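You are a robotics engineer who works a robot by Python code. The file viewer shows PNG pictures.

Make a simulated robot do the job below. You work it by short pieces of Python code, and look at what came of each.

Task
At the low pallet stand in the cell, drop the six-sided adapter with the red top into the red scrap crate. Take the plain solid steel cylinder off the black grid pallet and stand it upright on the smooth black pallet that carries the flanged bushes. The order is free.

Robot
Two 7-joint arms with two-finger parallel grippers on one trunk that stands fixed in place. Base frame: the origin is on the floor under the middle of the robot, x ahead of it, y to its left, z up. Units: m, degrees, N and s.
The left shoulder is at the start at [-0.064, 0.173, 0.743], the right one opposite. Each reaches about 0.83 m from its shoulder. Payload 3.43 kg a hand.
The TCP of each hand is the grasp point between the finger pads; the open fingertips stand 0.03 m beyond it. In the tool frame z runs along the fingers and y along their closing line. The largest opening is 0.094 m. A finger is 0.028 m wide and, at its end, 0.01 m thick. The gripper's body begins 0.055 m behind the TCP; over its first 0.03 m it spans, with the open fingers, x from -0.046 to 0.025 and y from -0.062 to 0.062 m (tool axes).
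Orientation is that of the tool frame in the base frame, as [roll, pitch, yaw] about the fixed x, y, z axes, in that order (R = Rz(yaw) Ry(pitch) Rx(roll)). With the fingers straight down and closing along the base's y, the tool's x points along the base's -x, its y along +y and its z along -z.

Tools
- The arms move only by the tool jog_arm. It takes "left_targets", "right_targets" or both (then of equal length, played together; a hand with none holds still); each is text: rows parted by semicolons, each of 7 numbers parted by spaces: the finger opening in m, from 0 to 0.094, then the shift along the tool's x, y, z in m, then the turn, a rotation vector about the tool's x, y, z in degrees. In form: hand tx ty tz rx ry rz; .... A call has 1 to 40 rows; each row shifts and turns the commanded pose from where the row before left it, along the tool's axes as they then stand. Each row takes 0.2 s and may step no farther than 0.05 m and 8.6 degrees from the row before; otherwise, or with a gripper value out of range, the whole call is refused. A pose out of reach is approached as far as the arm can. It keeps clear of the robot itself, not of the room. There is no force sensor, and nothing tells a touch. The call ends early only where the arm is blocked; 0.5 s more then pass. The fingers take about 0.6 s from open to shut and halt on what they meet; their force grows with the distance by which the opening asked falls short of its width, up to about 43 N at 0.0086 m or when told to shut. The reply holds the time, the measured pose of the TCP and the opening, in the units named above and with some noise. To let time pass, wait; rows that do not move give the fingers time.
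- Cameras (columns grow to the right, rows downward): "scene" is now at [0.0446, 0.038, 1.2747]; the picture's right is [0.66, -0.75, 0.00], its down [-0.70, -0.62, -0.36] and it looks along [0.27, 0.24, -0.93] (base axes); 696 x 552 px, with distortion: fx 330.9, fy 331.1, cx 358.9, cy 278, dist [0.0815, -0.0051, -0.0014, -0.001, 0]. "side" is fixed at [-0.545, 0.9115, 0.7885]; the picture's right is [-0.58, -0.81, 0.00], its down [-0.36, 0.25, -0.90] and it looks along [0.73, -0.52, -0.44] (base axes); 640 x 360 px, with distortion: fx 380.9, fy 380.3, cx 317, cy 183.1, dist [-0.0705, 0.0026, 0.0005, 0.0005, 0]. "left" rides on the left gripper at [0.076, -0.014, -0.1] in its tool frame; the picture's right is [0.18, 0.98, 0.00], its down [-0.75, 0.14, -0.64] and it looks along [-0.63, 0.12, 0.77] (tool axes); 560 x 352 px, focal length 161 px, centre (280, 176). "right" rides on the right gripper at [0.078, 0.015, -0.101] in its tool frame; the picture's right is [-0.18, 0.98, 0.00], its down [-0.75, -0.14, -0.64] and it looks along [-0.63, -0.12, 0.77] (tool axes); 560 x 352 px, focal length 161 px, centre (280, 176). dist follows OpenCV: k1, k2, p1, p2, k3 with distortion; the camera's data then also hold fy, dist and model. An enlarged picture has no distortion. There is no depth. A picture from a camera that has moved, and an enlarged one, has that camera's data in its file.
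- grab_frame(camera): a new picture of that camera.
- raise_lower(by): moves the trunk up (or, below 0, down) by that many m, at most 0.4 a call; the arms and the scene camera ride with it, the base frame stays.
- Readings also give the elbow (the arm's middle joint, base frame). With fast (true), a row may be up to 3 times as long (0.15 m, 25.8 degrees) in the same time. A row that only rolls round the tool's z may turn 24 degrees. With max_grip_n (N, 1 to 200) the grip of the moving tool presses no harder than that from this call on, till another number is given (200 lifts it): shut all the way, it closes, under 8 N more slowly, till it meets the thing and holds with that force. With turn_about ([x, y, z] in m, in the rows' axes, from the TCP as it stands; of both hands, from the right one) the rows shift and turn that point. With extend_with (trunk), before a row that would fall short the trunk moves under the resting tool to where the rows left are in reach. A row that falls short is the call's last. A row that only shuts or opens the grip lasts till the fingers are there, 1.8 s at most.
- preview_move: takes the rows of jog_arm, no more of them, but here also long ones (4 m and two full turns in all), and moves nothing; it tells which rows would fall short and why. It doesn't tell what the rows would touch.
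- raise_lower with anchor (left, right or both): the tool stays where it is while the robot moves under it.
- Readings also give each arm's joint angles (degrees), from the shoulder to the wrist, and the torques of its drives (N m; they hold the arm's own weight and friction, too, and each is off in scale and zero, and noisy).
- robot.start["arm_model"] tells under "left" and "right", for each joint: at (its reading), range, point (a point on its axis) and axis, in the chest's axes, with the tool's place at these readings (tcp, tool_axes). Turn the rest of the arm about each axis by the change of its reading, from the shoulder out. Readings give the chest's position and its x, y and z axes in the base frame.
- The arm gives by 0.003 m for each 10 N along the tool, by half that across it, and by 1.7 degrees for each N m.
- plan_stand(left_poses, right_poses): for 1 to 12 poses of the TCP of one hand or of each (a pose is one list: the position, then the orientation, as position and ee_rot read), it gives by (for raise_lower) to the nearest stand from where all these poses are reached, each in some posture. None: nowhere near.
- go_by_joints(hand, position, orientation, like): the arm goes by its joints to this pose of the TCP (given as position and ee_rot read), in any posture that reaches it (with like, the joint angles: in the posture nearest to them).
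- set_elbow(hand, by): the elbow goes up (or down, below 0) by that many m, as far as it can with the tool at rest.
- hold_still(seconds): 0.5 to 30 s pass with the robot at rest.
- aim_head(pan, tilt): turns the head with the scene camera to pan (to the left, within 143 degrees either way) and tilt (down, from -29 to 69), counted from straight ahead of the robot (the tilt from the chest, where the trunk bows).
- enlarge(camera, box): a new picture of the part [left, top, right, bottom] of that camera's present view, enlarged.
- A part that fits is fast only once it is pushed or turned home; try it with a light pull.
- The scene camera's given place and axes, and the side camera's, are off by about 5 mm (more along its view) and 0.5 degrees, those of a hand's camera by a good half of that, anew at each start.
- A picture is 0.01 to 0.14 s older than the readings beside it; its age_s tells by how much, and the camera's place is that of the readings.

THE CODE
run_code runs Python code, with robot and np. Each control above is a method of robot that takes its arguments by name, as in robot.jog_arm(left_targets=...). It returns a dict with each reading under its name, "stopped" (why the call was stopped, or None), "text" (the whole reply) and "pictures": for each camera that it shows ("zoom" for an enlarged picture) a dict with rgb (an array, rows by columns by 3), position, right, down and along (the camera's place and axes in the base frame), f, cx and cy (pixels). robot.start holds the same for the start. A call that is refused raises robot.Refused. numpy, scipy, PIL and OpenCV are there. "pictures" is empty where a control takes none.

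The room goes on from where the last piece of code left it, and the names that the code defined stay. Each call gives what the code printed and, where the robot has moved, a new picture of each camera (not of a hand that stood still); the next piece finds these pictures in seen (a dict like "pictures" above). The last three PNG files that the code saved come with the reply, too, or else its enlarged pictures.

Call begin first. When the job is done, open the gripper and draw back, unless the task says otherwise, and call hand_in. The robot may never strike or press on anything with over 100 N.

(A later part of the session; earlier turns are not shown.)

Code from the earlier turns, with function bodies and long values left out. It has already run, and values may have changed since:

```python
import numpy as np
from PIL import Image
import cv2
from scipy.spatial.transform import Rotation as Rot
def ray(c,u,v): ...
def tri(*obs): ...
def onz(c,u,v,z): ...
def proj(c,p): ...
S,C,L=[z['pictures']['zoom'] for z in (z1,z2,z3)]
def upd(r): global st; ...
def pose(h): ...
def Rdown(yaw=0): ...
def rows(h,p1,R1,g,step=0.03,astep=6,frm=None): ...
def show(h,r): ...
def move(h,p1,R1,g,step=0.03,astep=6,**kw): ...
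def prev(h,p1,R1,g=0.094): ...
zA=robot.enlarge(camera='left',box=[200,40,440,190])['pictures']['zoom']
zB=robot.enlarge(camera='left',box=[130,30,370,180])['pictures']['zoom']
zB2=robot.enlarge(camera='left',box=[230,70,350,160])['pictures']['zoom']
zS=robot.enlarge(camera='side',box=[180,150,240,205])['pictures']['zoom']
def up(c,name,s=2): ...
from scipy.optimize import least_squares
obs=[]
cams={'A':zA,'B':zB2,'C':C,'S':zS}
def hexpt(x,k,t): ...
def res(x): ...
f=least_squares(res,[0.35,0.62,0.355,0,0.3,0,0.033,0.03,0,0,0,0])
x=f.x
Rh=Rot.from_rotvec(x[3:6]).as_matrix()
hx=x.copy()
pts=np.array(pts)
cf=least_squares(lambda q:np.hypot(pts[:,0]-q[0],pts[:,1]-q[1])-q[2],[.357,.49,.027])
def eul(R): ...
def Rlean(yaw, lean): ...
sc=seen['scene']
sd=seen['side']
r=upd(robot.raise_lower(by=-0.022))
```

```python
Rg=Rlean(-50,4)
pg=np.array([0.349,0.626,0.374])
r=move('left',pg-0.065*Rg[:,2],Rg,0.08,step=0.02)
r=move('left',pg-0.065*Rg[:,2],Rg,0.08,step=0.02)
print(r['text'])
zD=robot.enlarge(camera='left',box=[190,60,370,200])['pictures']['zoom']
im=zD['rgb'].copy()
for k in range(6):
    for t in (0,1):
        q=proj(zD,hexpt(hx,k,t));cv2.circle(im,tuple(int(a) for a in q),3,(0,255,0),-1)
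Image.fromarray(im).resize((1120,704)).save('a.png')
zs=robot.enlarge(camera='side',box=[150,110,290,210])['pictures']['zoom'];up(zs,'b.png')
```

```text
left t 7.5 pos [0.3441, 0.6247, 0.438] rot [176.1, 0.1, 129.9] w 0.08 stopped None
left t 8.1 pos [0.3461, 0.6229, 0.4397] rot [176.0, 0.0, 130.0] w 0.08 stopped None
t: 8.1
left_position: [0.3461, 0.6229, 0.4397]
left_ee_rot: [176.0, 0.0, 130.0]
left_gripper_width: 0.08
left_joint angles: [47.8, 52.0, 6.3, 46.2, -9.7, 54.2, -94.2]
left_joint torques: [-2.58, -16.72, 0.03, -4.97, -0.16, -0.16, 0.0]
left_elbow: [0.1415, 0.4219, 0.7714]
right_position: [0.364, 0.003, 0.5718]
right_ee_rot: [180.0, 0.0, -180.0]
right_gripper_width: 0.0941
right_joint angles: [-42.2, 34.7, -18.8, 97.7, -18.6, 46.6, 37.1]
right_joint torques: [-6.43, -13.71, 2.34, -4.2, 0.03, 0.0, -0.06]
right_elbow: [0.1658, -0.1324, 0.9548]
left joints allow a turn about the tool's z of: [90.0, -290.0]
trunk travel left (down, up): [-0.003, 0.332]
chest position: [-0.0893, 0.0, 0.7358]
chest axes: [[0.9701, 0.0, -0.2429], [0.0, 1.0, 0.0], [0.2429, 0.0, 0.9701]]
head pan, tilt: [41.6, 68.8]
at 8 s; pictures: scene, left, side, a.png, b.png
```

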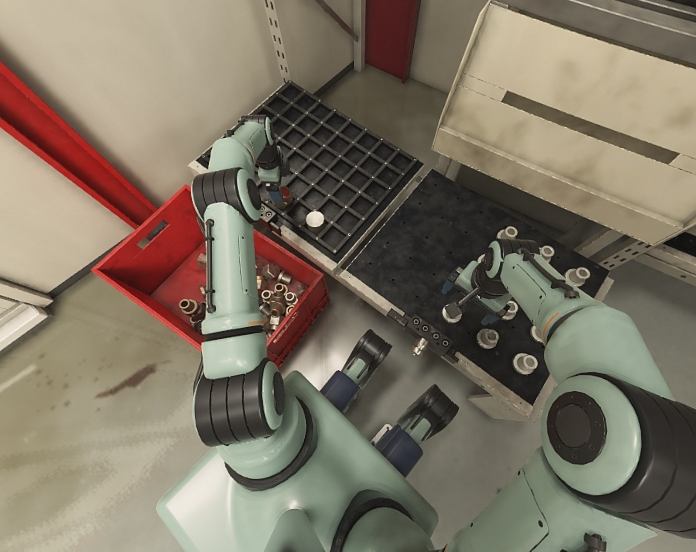

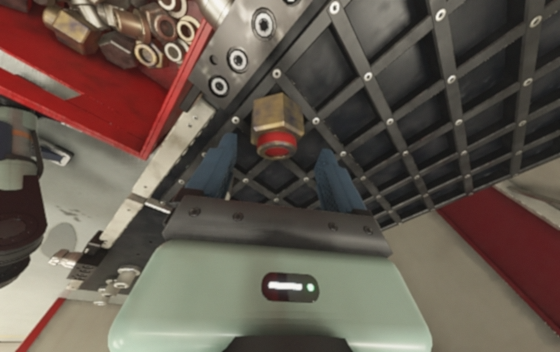

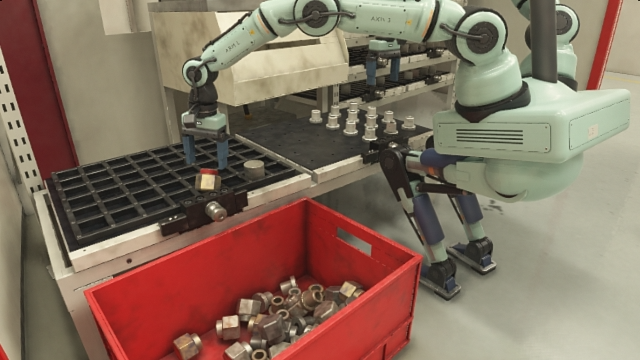

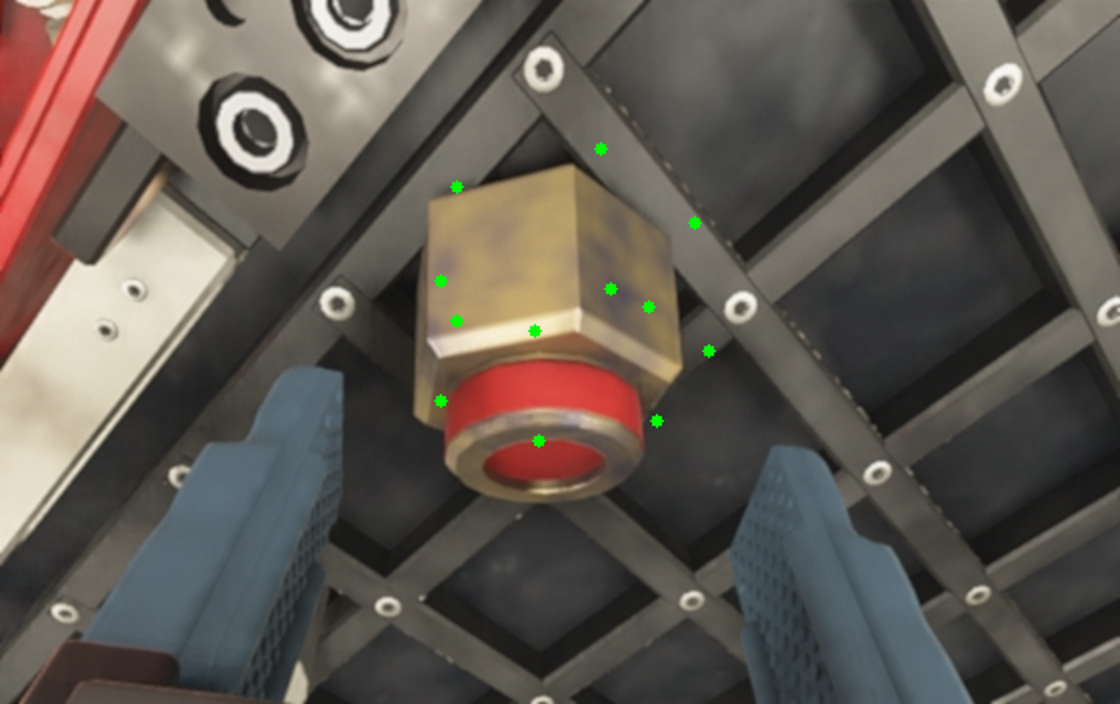

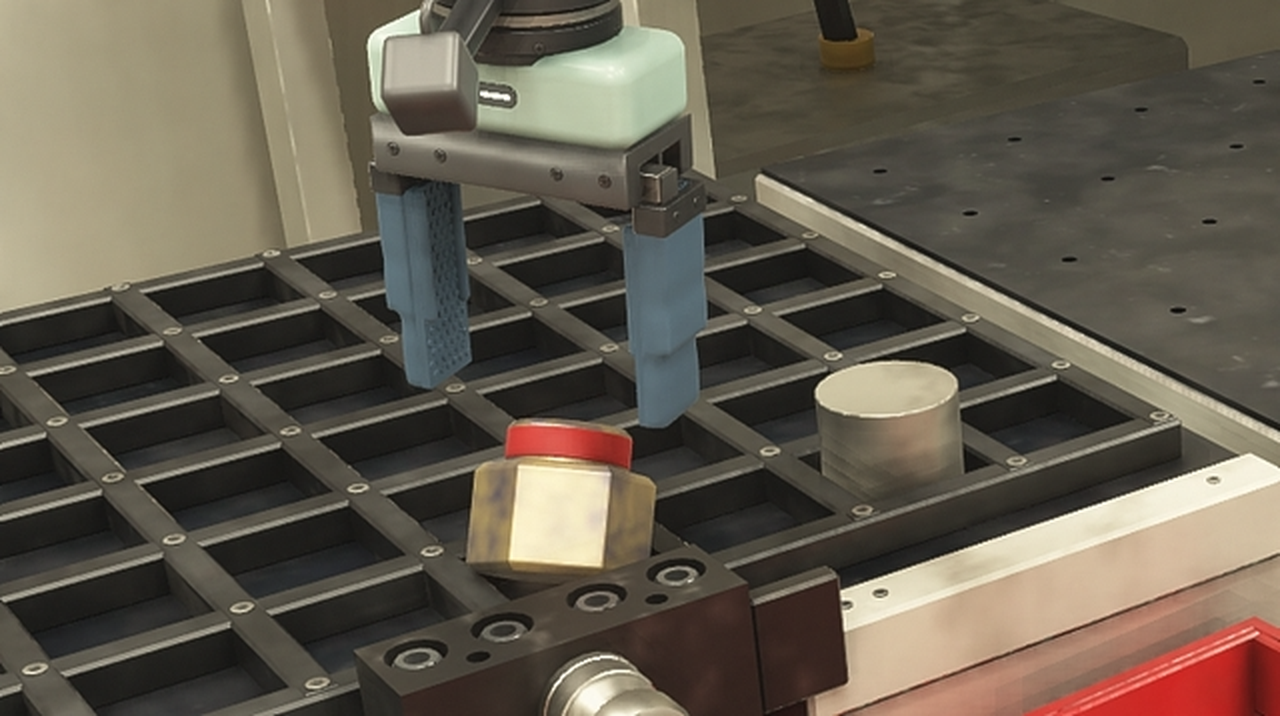

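```python
p,R=pose('left')
print('cam in tool',R.T@(zD['position']-p), R.T@zD['along'],R.T@zD['right'])
for y in(-0.04,0.04):
    for xx in (0.014,0.01,-0.01):
        print(y,xx,2*proj(zD,p+R@[xx,y,0.03]))
scr={'e':(0.3142,0.5925,0.338),'f':(0.3094,0.6631,0.3372),'g':(0.3868,0.5985,0.336),'a':(0.3192,0.5223,0.3376)}
for k,v in scr.items():print(k,2*proj(zD,v))
print(onz(zD,337/2,302/2,0.338),onz(zD,544/2,68/2,0.338),onz(zD,387/2,606/2,0.338),onz(zD,740/2,306/2,0.338))
for i in range(4):
    g=robot.grab_frame(camera='left');print(g['pictures']['left']['position'],g.get('left_position'))
```

```text
cam in tool [ 0.0772 -0.0159 -0.0988] [-0.6315  0.117   0.7665] [0.1835 0.983  0.001 ]
-0.04 0.014 [350.8289 354.0669]
-0.04 0.01 [350.3649 375.8404]
-0.04 -0.01 [348.2778 473.7796]
0.04 0.014 [801.6463 431.7174]
0.04 0.01 [793.5028 450.7827]
0.04 -0.01 [756.6338 537.0995]
e [359.8298 291.5839]
f [571.2362  53.6917]
g [565.1038 462.5396]
a [204.1848 467.0035]
[0.3123 0.5864 0.338 ] [0.3076 0.6571 0.338 ] [0.3892 0.5208 0.338 ] [0.3794 0.6622 0.338 ]
[0.2791 0.6674 0.5372] None
[0.2791 0.6674 0.5372] None
[0.2791 0.6674 0.5372] None
[0.2791 0.6674 0.5372] None
at 8 s; pictures: none, as the robot has not moved
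```

```python
# grid index (i along x, j along y): b=(0,0), a=(0,1), e=(0,2), f=(0,3)
gob={'A':[(0,0,227,186),(0,1,473,218),(0,2,708,249),(0,3,932,278),(1,-1,16,405),(1,0,229,428),(1,1,432,449),(1,2,627,469),(1,4,995,509),(2,0,230,595),(2,1,403,610),(2,4,887,654),(2,5,1038,667)],
'B':[(0,0,170,148),(0,1,446,186),(0,2,708,220),(0,3,958,254),(1,-1,14,398),(1,1,468,448),(1,2,684,470),(1,3,886,492),(1,4,1082,514),(2,-1,104,590),(2,1,484,626),(2,2,665,641),(2,3,838,656)],
'L':[(0,0,192,198),(0,1,414,226),(0,2,632,254),(0,3,844,282),(0,4,1050,308),(1,0,156,426),(1,1,358,448),(1,2,552,470),(1,4,928,510),(2,0,128,608),(2,1,310,627)],
'D':[(0,2,337,302),(0,3,544,68),(1,1,387,606),(1,3,740,306),(2,3,877,472),(2,2,691,600),(1,4,1003,83),(3,3,978,594),(0,0,64,612),(4,3,1055,688)]}
gc={'A':zA,'B':zB,'L':L,'D':zD}
def gp(x,i,j):
    c,s=np.cos(x[3]),np.sin(x[3]);return np.array([x[0]+c*i*x[4]-s*j*x[5],x[1]+s*i*x[4]+c*j*x[5],x[2]])
def rg(x,names):
    o=[]
    for n in names:
        for i,j,u,v in gob[n]:
            o+=list(proj(gc[n],gp(x,i,j))-[u/2,v/2])
    return np.array(o)
f=least_squares(rg,[.3238,.4525,.338,.07,.072,.07],args=(['A','B','L'],));gx=f.x;print(gx,np.sqrt((f.fun**2).mean()))
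def off(c,ob):
    f=least_squares(lambda d:np.concatenate([proj(c,gp(gx,i,j)+d)-[u/2,v/2] for i,j,u,v in ob]),[0,0,0.]);return f.x,np.sqrt((f.fun**2).mean())
for n in gc:print(n,off(gc[n],gob[n]))
```

```text
[0.324  0.4523 0.338  0.0705 0.0719 0.0702] 0.6504068387172668
A (array([ 0.0002, -0.0001,  0.    ]), np.float64(0.4902111095368705))
B (array([-0.0006,  0.0002,  0.0005]), np.float64(0.4523637037775234))
L (array([ 0.0006,  0.0005, -0.0013]), np.float64(0.4325009260953395))
D (array([-0.0022, -0.0053,  0.0011]), np.float64(0.608326513634794))
at 8 s; pictures: none, as the robot has not moved
```

```python
pg=np.array([0.3468,0.6212,0.375])
r=move('left',pg-0.022*Rg[:,2],Rg,0.08,step=0.012)
r=upd(robot.hold_still(seconds=0.5));show('left',r)
zE=robot.enlarge(camera='left',box=[190,80,370,220])['pictures']['zoom']
p,R=pose('left');print('cam in tool',R.T@(zE['position']-p))
up(zE,'a.png')
zs=robot.enlarge(camera='side',box=[160,130,270,210])['pictures']['zoom'];up(zs,'b.png')
```

```text
left t 9.4 pos [0.3442, 0.6211, 0.3964] rot [176.0, 0.0, 130.0] w 0.08 stopped None
left t 9.9 pos [0.3441, 0.6211, 0.3961] rot [176.0, 0.0, 130.0] w 0.08 stopped None
cam in tool [ 0.0755 -0.0148 -0.0981]
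at 10 s; pictures: scene, left, side, a.png, b.png
```

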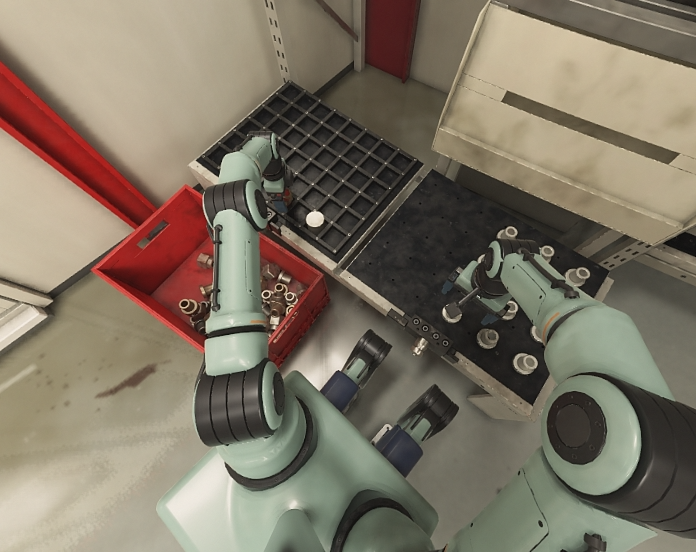

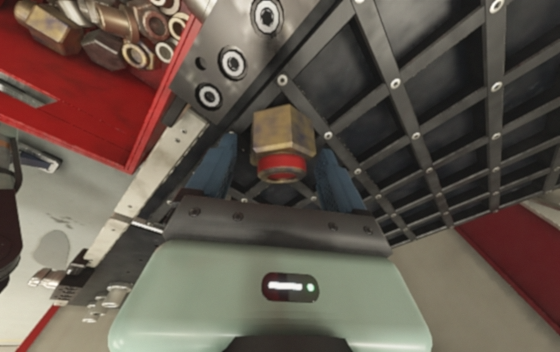

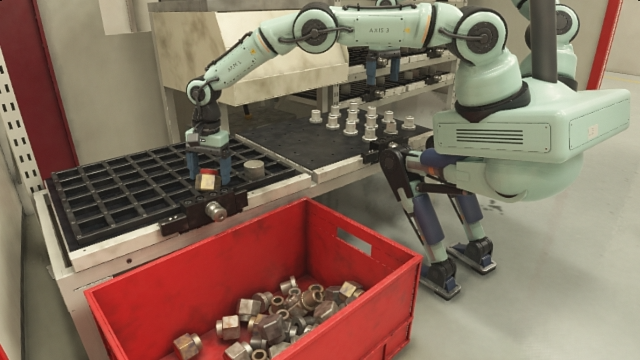

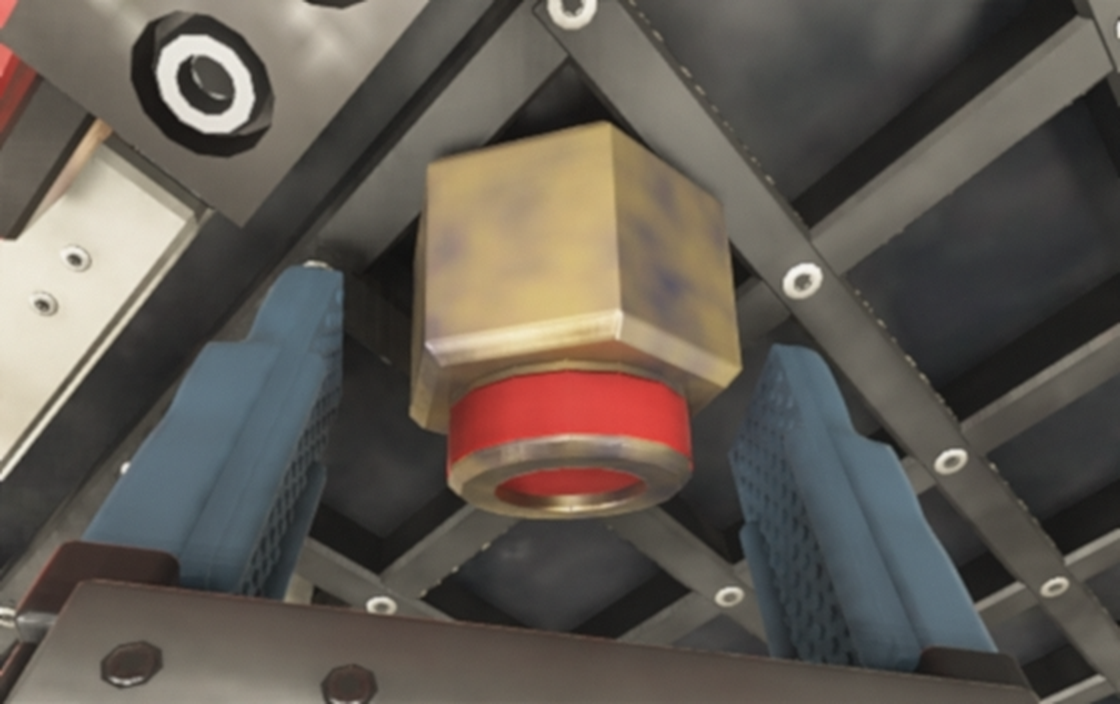

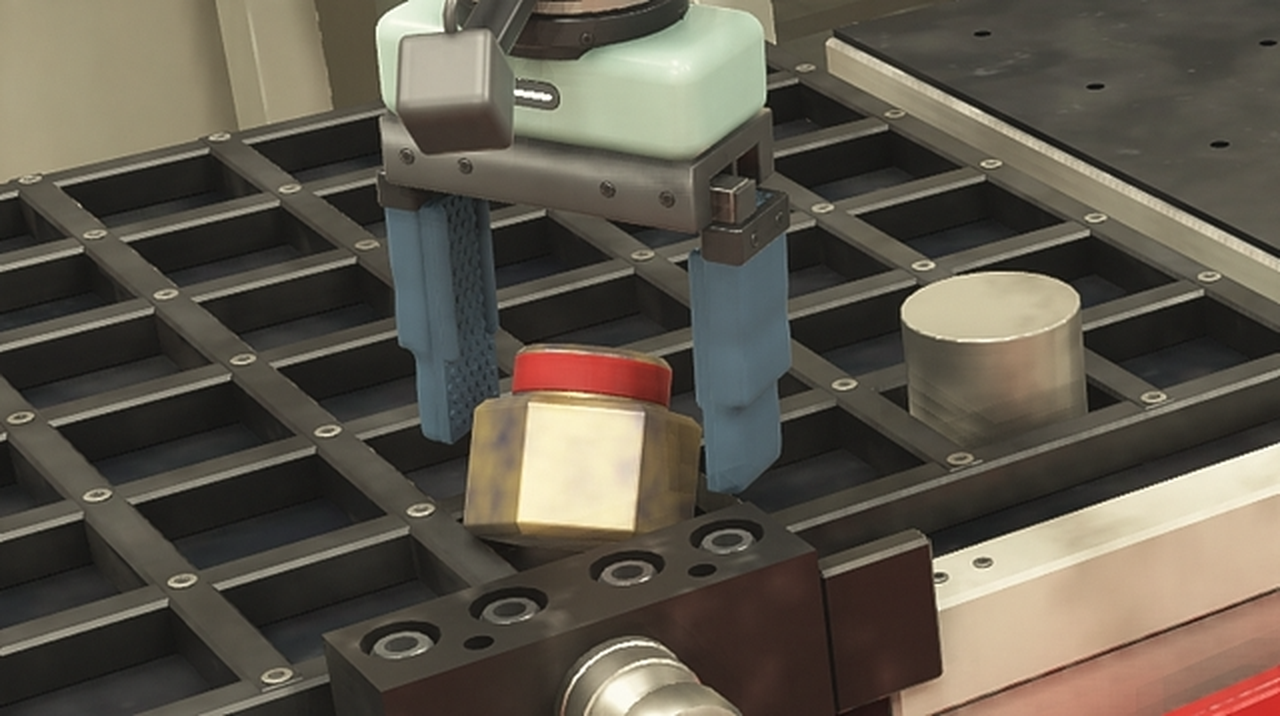

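```python
d,e=off(zE,[(0,3,572,8),(1,3,802,281),(2,3,950,461),(3,3,1053,587),(2,2,729,596),(1,1,381,605)]);print(d,e)
p,R=pose('left')
print('hex centre in tool',R.T@(hx[:3]+d-p))
tgt=hx[:3]+d+np.array([0.0015,-0.0035,0.0]);tgt[2]=0.338+d[2]+0.0365
tgt[:2]-=0.0003
print(tgt)
r=move('left',tgt,Rg,0.08,step=0.007)
r=upd(robot.hold_still(seconds=0.5));show('left',r);print(r['left_joint torques'],r['left_joint angles'])
zE=robot.enlarge(camera='left',box=[190,80,370,220])['pictures']['zoom']
up(zE,'a.png')
zs=robot.enlarge(camera='side',box=[160,130,270,210])['pictures']['zoom'];up(zs,'b.png')
```

```text
[-0.0008 -0.0051 -0.0001] 0.6230116490814498
hex centre in tool [0.0013 0.0009 0.0459]
[0.3476 0.6209 0.3744]
left t 11.3 pos [0.3493, 0.6204, 0.3806] rot [176.8, -0.2, 130.0] w 0.0801 stopped None
left t 11.8 pos [0.3495, 0.6203, 0.3806] rot [176.6, -0.3, 130.0] w 0.0802 stopped None
[-3.16, -13.67, 0.72, -3.73, 0.16, -1.03, -0.07] [46.8, 62.3, 5.7, 36.1, -10.3, 54.5, -94.1]
at 12 s; pictures: scene, left, side, a.png, b.png
```

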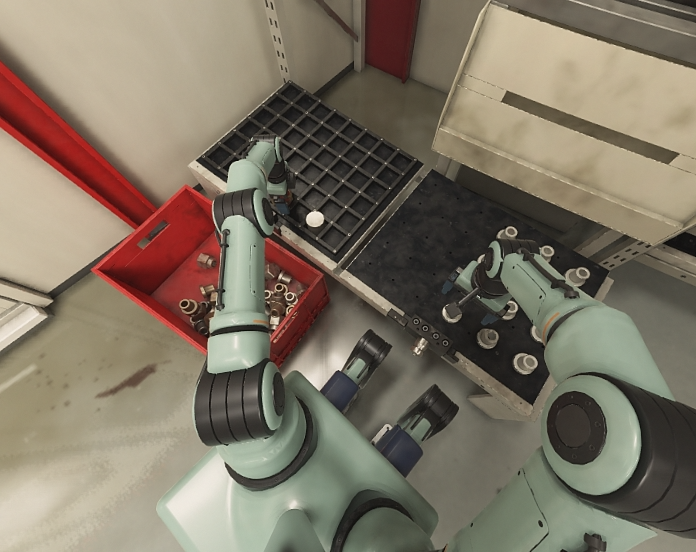

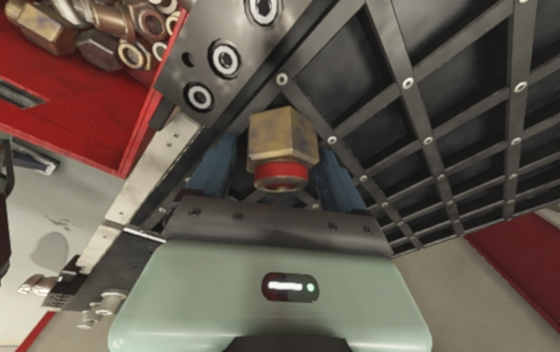

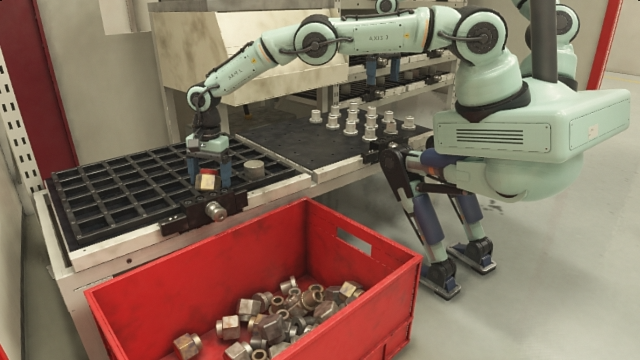

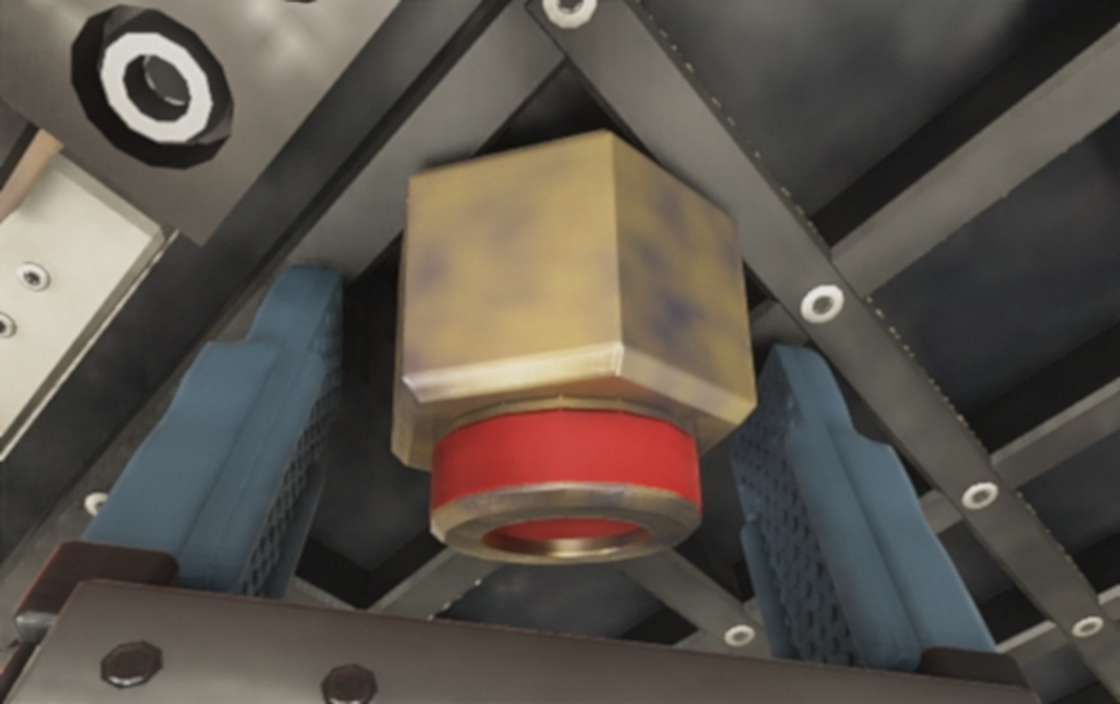

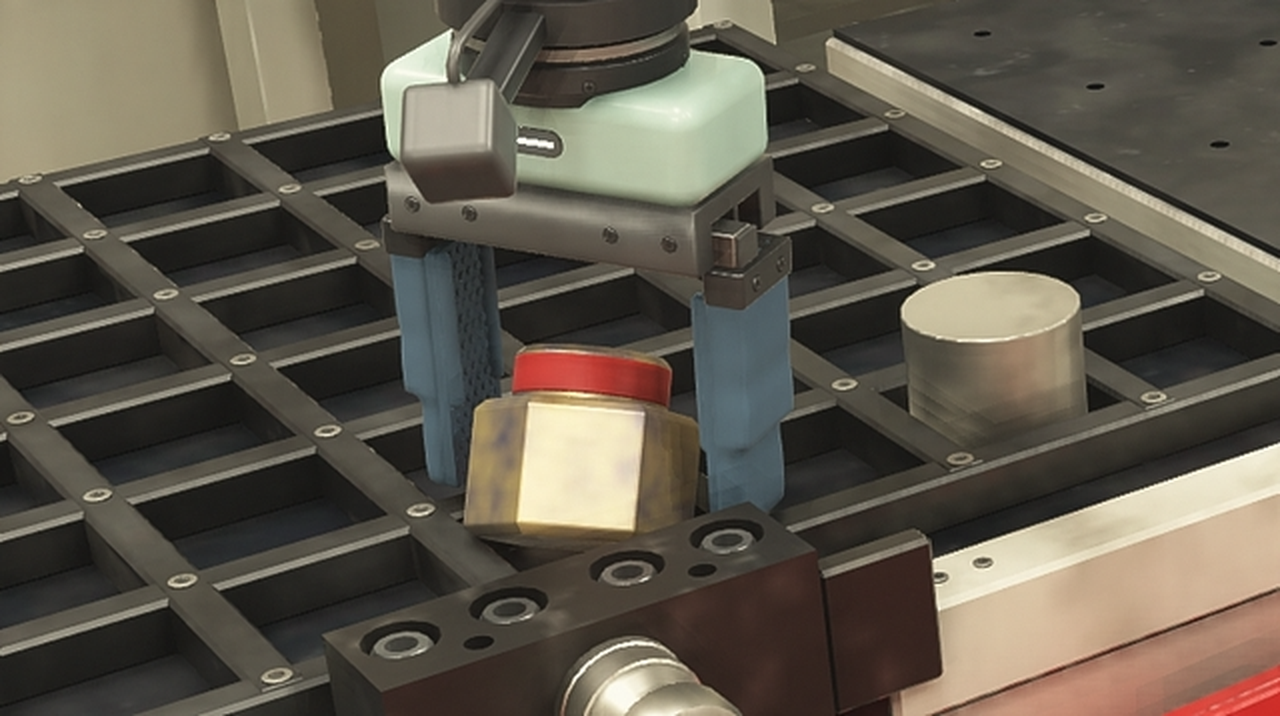

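```python
r=upd(robot.jog_arm(left_targets='0.08 0 0 -0.004;0.08 0 0 -0.003'));show('left',r)
r=upd(robot.hold_still(seconds=0.5));show('left',r);print(r['left_joint torques'])
zE=robot.enlarge(camera='left',box=[190,80,370,220])['pictures']['zoom']
up(zE,'a.png')
```

```text
Traceback (most recent call last):
  File "code15", line 2, in <module>
    r=upd(robot.jog_arm(left_targets='0.08 0 0 -0.004;0.08 0 0 -0.003'));show('left',r)
          ~~~~~~~~~~~~~^^^^^^^^^^^^^^^^^^^^^^^^^^^^^^^^^^^^^^^^^^^^^^^^
Refused: a row must be a list of 7 entries
at 12 s; pictures: none, as the robot has not moved
```

```python
r=upd(robot.jog_arm(left_targets='0.08 0 0 -0.004 0 0 0;0.08 0 0 -0.003 0 0 0'));show('left',r)
r=upd(robot.hold_still(seconds=0.5));show('left',r);print(r['left_joint torques'])
zE=robot.enlarge(camera='left',box=[190,80,370,220])['pictures']['zoom']
up(zE,'a.png')
```

```text
left t 12.7 pos [0.3486, 0.6187, 0.3821] rot [176.0, -0.1, 130.0] w 0.0801 stopped None
left t 13.2 pos [0.3486, 0.619, 0.3824] rot [176.0, -0.1, 130.0] w 0.0801 stopped None
[-2.1, -17.35, 0.53, -4.7, -0.07, -0.25, -0.08]
at 13 s; pictures: scene, side, a.png
```

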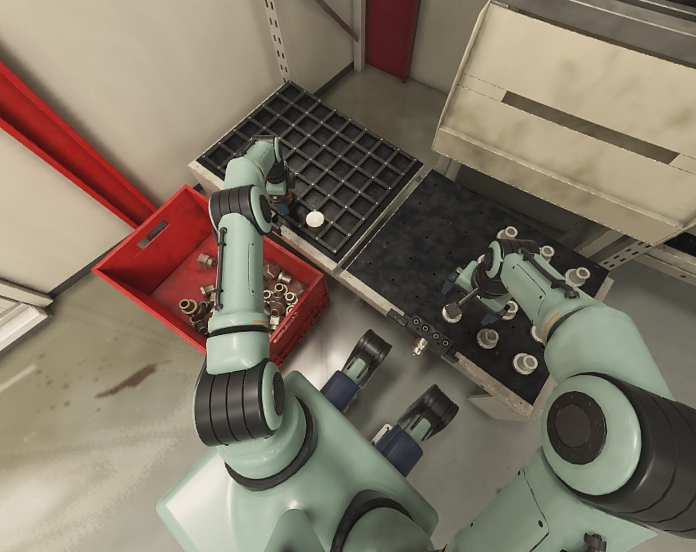

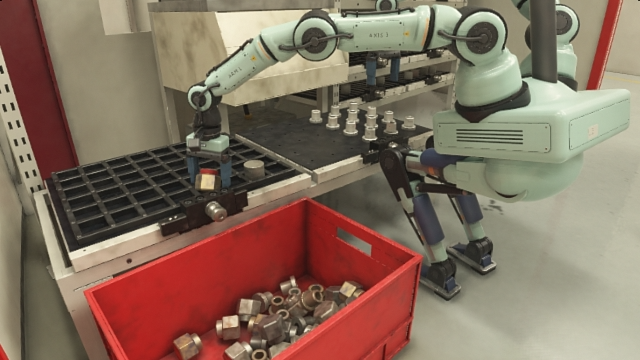

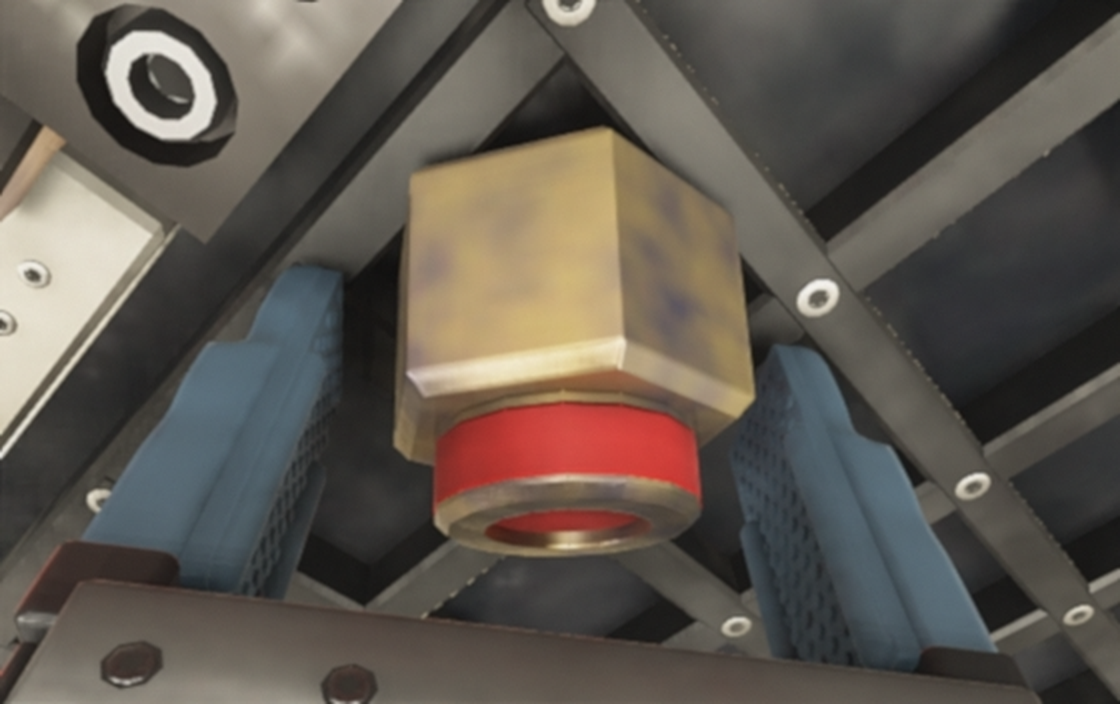

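```python
r=upd(robot.jog_arm(left_targets='0.07 0 0.001 0 0 0 0;0.062 0 0 0 0 0 0;0.055 0 0 0 0 0 0;0.0 0 0 0 0 0 0;0 0 0 0 0 0 0'));show('left',r)
r=upd(robot.hold_still(seconds=0.5));show('left',r);print(r['left_joint torques'])
zE=robot.enlarge(camera='left',box=[190,80,370,220])['pictures']['zoom']
up(zE,'a.png')
zs=robot.enlarge(camera='side',box=[160,130,270,210])['pictures']['zoom'];up(zs,'b.png')
```

```text
left t 14.7 pos [0.3493, 0.6207, 0.3832] rot [176.2, -0.1, 130.0] w 0.0577 stopped None
left t 15.2 pos [0.3492, 0.6207, 0.3832] rot [176.1, -0.2, 130.0] w 0.0577 stopped None
[-2.44, -16.32, 0.48, -4.39, -0.04, -0.56, -0.06]
at 15 s; pictures: scene, left, side, a.png, b.png
```

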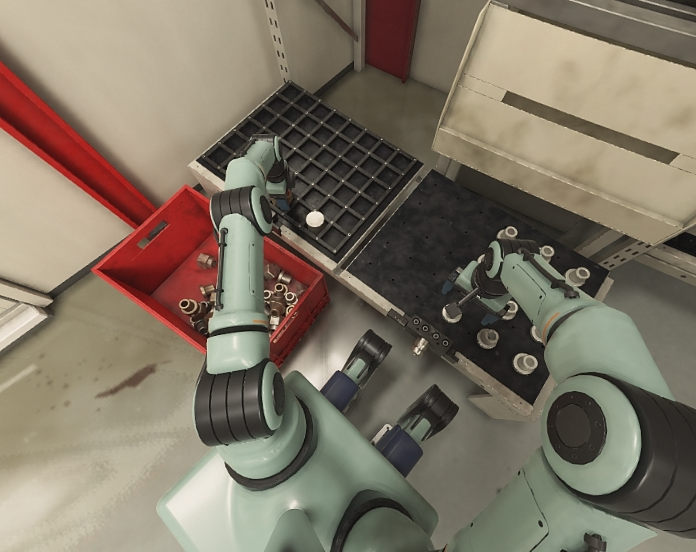

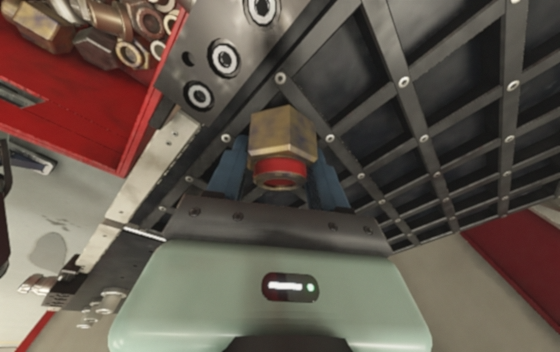

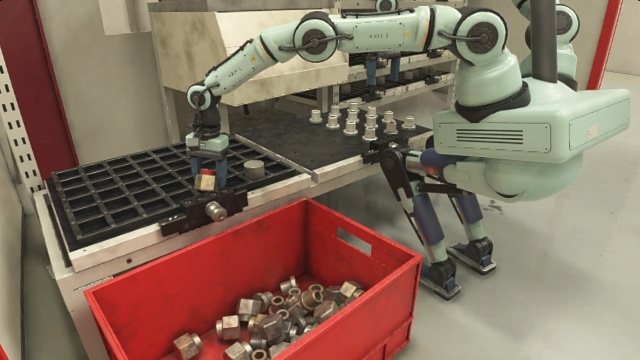

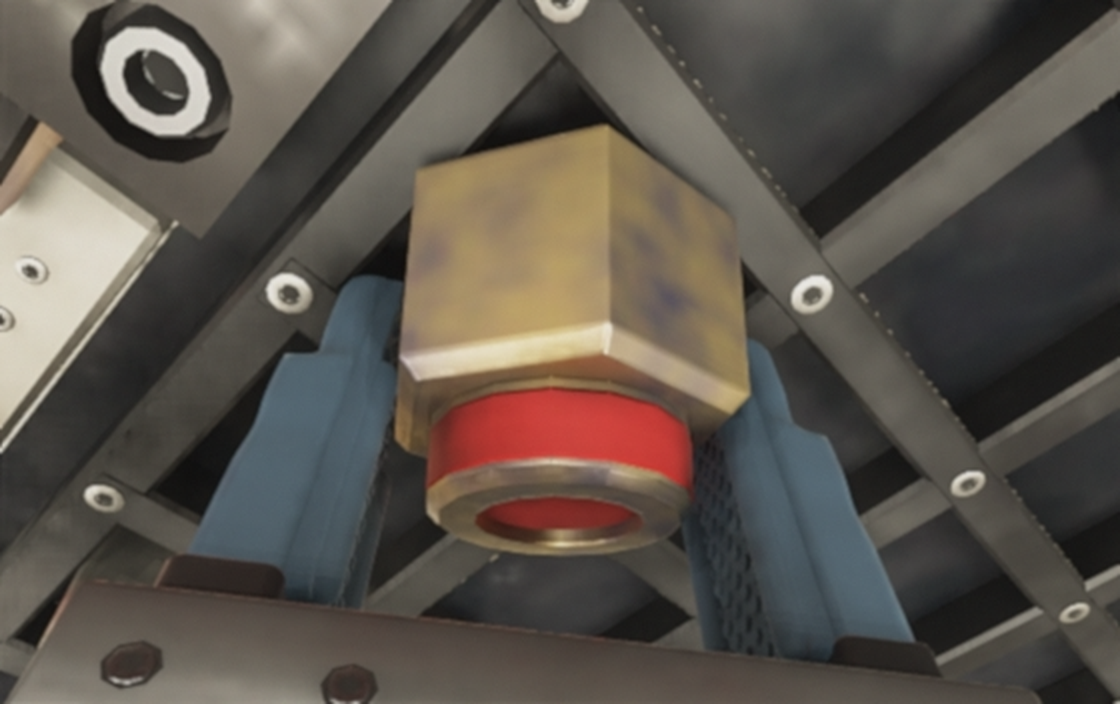

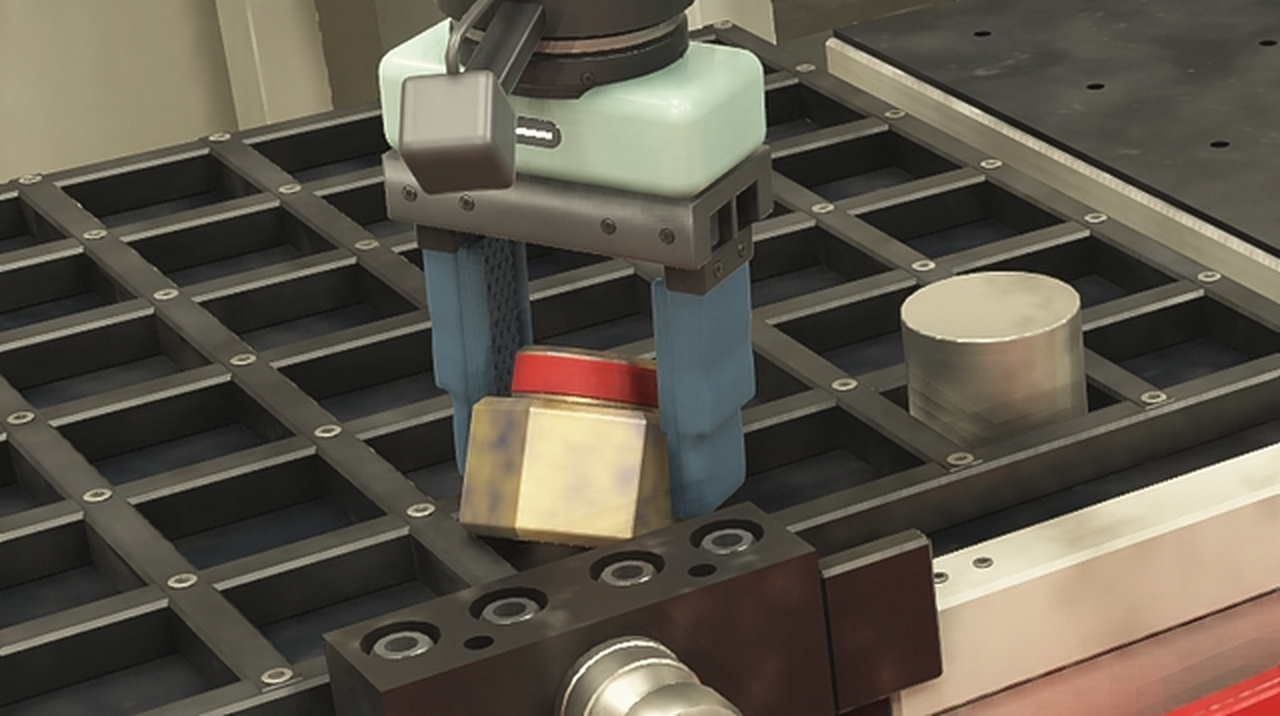

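```python
p,R=pose('left')
r=move('left',p+[0,0,0.025],None,0.0,step=0.004)
r=upd(robot.hold_still(seconds=0.7));show('left',r);print(r['left_joint torques'])
zE=robot.enlarge(camera='left',box=[190,80,370,220])['pictures']['zoom']
up(zE,'a.png')
zs=robot.enlarge(camera='side',box=[160,130,270,210])['pictures']['zoom'];up(zs,'b.png')
```

```text
left t 16.9 pos [0.3478, 0.6205, 0.4056] rot [176.2, 0.0, 130.2] w 0.0576 stopped None
left t 17.6 pos [0.3479, 0.6205, 0.4057] rot [176.2, 0.0, 130.2] w 0.0576 stopped None
[-2.56, -20.93, 0.55, -6.8, -0.14, -0.36, -0.12]
at 18 s; pictures: scene, left, side, a.png, b.png
```

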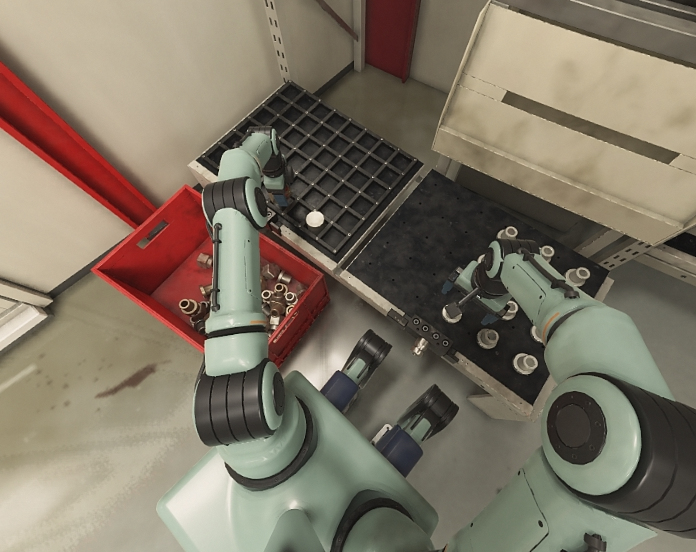

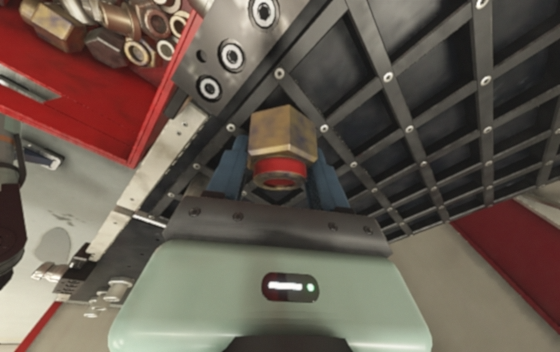

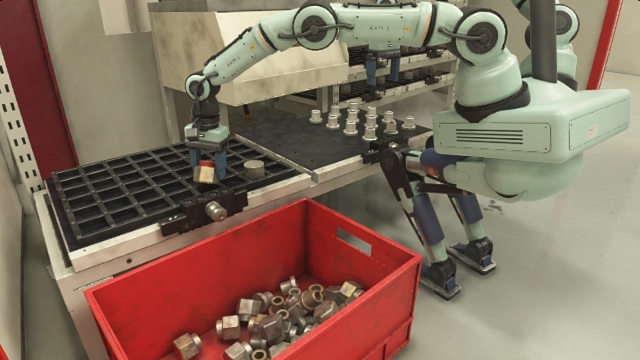

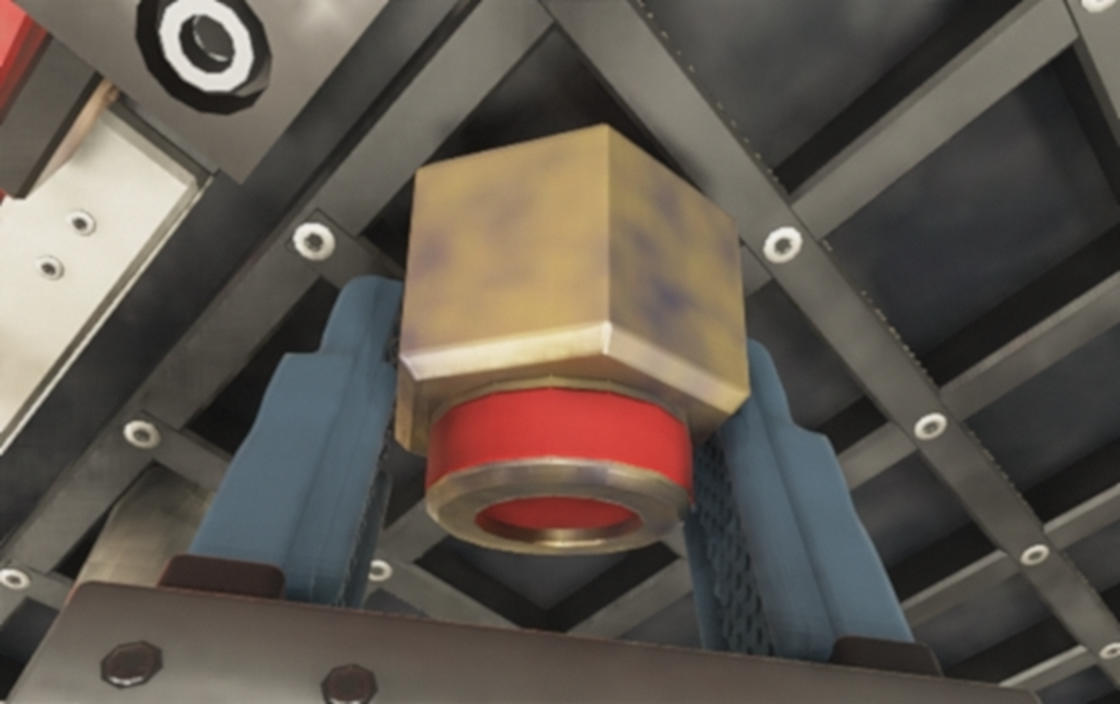

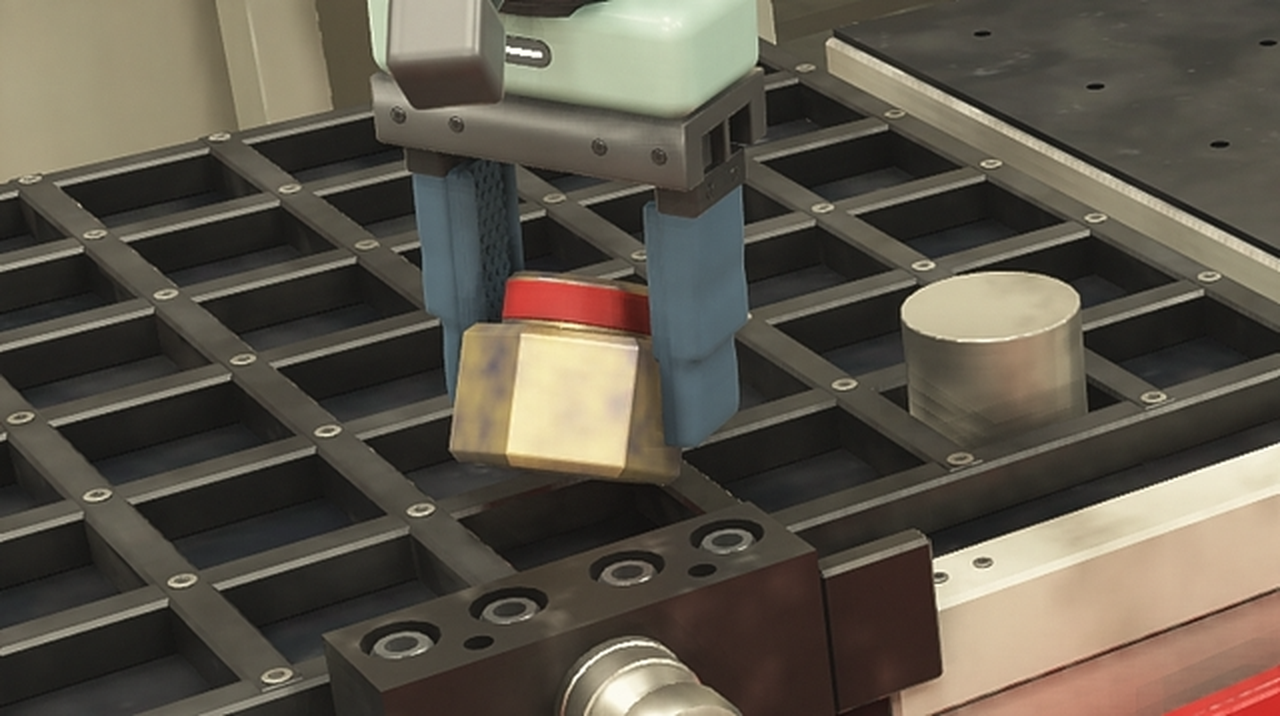

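```python
r=move('left',[0.345,0.618,0.47],None,0.0,step=0.012)
prev('left',[0.06,0.66,0.45],Rlean(-30,8),0.0)
r=move('left',[0.06,0.66,0.45],Rlean(-30,8),0.0,step=0.018)
print(r['text'])
F1=robot.grab_frame(camera='left')['pictures']['left']
zc=robot.enlarge(camera='scene',box=[80,170,340,380])['pictures']['zoom']
zs=robot.enlarge(camera='side',box=[80,180,430,360])['pictures']['zoom']
```

```text
left t 19.3 pos [0.3461, 0.6181, 0.4699] rot [176.2, -0.2, 130.1] w 0.0576 stopped None
every row is in reach
left t 23.3 pos [0.0614, 0.6581, 0.4503] rot [171.8, -0.1, 150.1] w 0.0576 stopped None
t: 23.3
left_position: [0.0614, 0.6581, 0.4503]
left_ee_rot: [171.8, -0.1, 150.1]
left_gripper_width: 0.0576
left_joint angles: [85.7, 32.3, 15.4, 93.6, 5.7, 24.2, -111.8]
left_joint torques: [3.2, -16.97, -0.22, -4.83, -0.1, -0.68, -0.15]
left_elbow: [0.0032, 0.4482, 0.8882]
right_position: [0.364, 0.0033, 0.5718]
right_ee_rot: [180.0, 0.0, -180.0]
right_gripper_width: 0.0941
right_joint angles: [-42.2, 34.7, -18.8, 97.7, -18.6, 46.6, 37.1]
right_joint torques: [-6.47, -13.71, 2.26, -4.01, 0.01, 0.0, -0.05]
right_elbow: [0.1658, -0.1324, 0.9548]
left joints allow a turn about the tool's z of: [110.0, -330.0]
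trunk travel left (down, up): [-0.003, 0.332]
chest position: [-0.0893, 0.0004, 0.7358]
chest axes: [[0.97, -0.0001, -0.2429], [0.0, 1.0, -0.0006], [0.2429, 0.0006, 0.97]]
head pan, tilt: [41.6, 68.8]
at 23 s; pictures: scene, left, side, 074_zoom.png, 075_zoom.png
```

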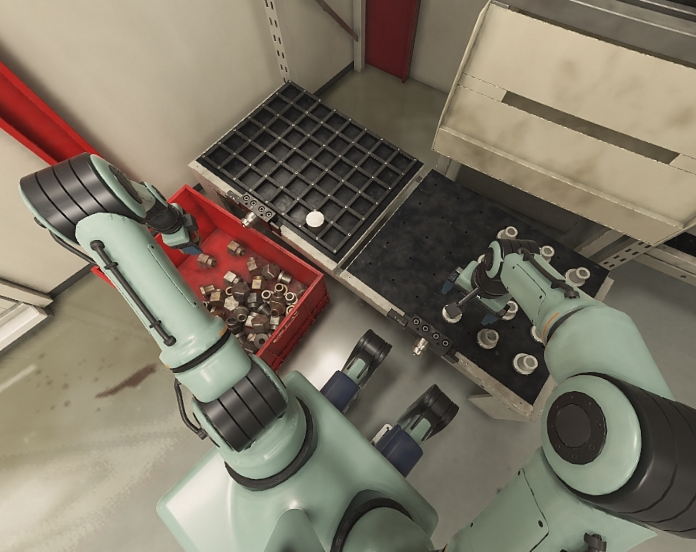

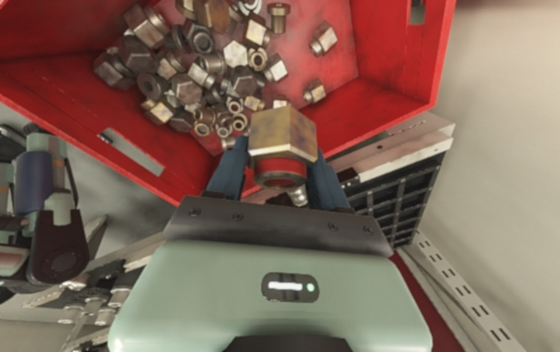

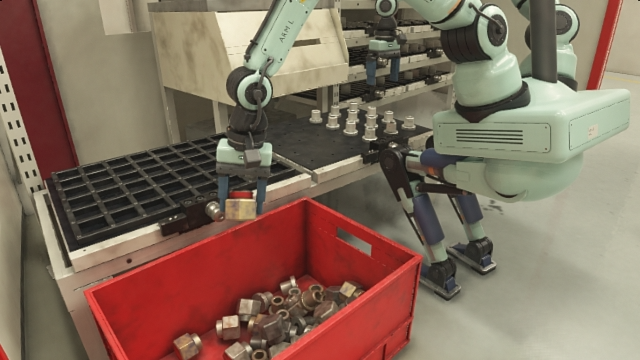

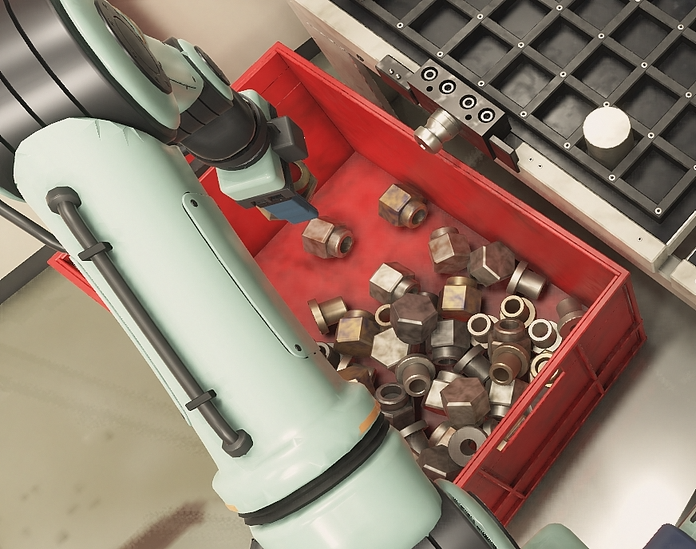

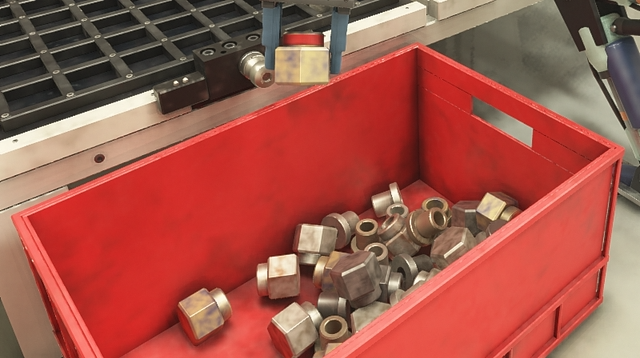

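```python
print('floor corner',tri((zc,356,153),(F1,357,77)))
print('piece1',tri((zc,403,206),(F1,316,92),(zs,203,315)))
print('piece2',tri((zc,328,239),(F1,323,38)))
for uv in [(328,313),(393,281),(355,330)]:print(onz(zc,*uv,0.035))
for uv in [(278,42),(629,273),(48,262)]:print('rim',onz(zc,*uv,0.27))
print('rim F',onz(F1,436,104,0.275))
for tgt in ([-0.03,0.76,0.12],[-0.03,0.76,0.18],[-0.03,0.76,0.22],[-0.03,0.76,0.26]):
  for lean in (25,35,45):
    print(tgt,lean,end=' ')
    r=robot.preview_move(left_targets=';'.join(rows('left',tgt,Rlean(0,lean),0,0.04,8)));print(r['text'][:110])
```

```text
floor corner (array([0.1765, 0.9361, 0.0258]), [0.0079, 0.0079])
piece1 (array([0.1634, 0.8025, 0.0329]), [0.0086, 0.0026, 0.0063])
piece2 (array([0.0485, 0.8359, 0.0553]), [0.0069, 0.0069])
[-0.0218  0.7583  0.035 ]
[0.0757 0.7253 0.035 ]
[-0.0124  0.7078  0.035 ]
rim [0.1957 0.9778 0.27  ]
rim [0.2685 0.3863 0.27  ]
rim [-0.1942  0.9288  0.27  ]
rim F [0.182  0.9538 0.275 ]
[-0.03, 0.76, 0.12] 25 left hand would fall short: row 9 (row 9: the arm is stretched; short by 0.042 m and 4.0 degrees; no clear pos
[-0.03, 0.76, 0.12] 35 left hand would fall short: row 9 (row 9: the arm is stretched; short by 0.025 m and 3.0 degrees; no clear pos
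[-0.03, 0.76, 0.12] 45 left hand would fall short: row 9 (row 9: the arm is stretched; short by 0.019 m and 2.0 degrees; no clear pos
[-0.03, 0.76, 0.18] 25 every row is in reach
[-0.03, 0.76, 0.18] 35 every row is in reach
[-0.03, 0.76, 0.18] 45 every row is in reach
[-0.03, 0.76, 0.22] 25 every row is in reach
[-0.03, 0.76, 0.22] 35 every row is in reach
[-0.03, 0.76, 0.22] 45 every row is in reach
[-0.03, 0.76, 0.26] 25 every row is in reach
[-0.03, 0.76, 0.26] 35 every row is in reach
[-0.03, 0.76, 0.26] 45 every row is in reach
at 23 s; pictures: scene, side
```

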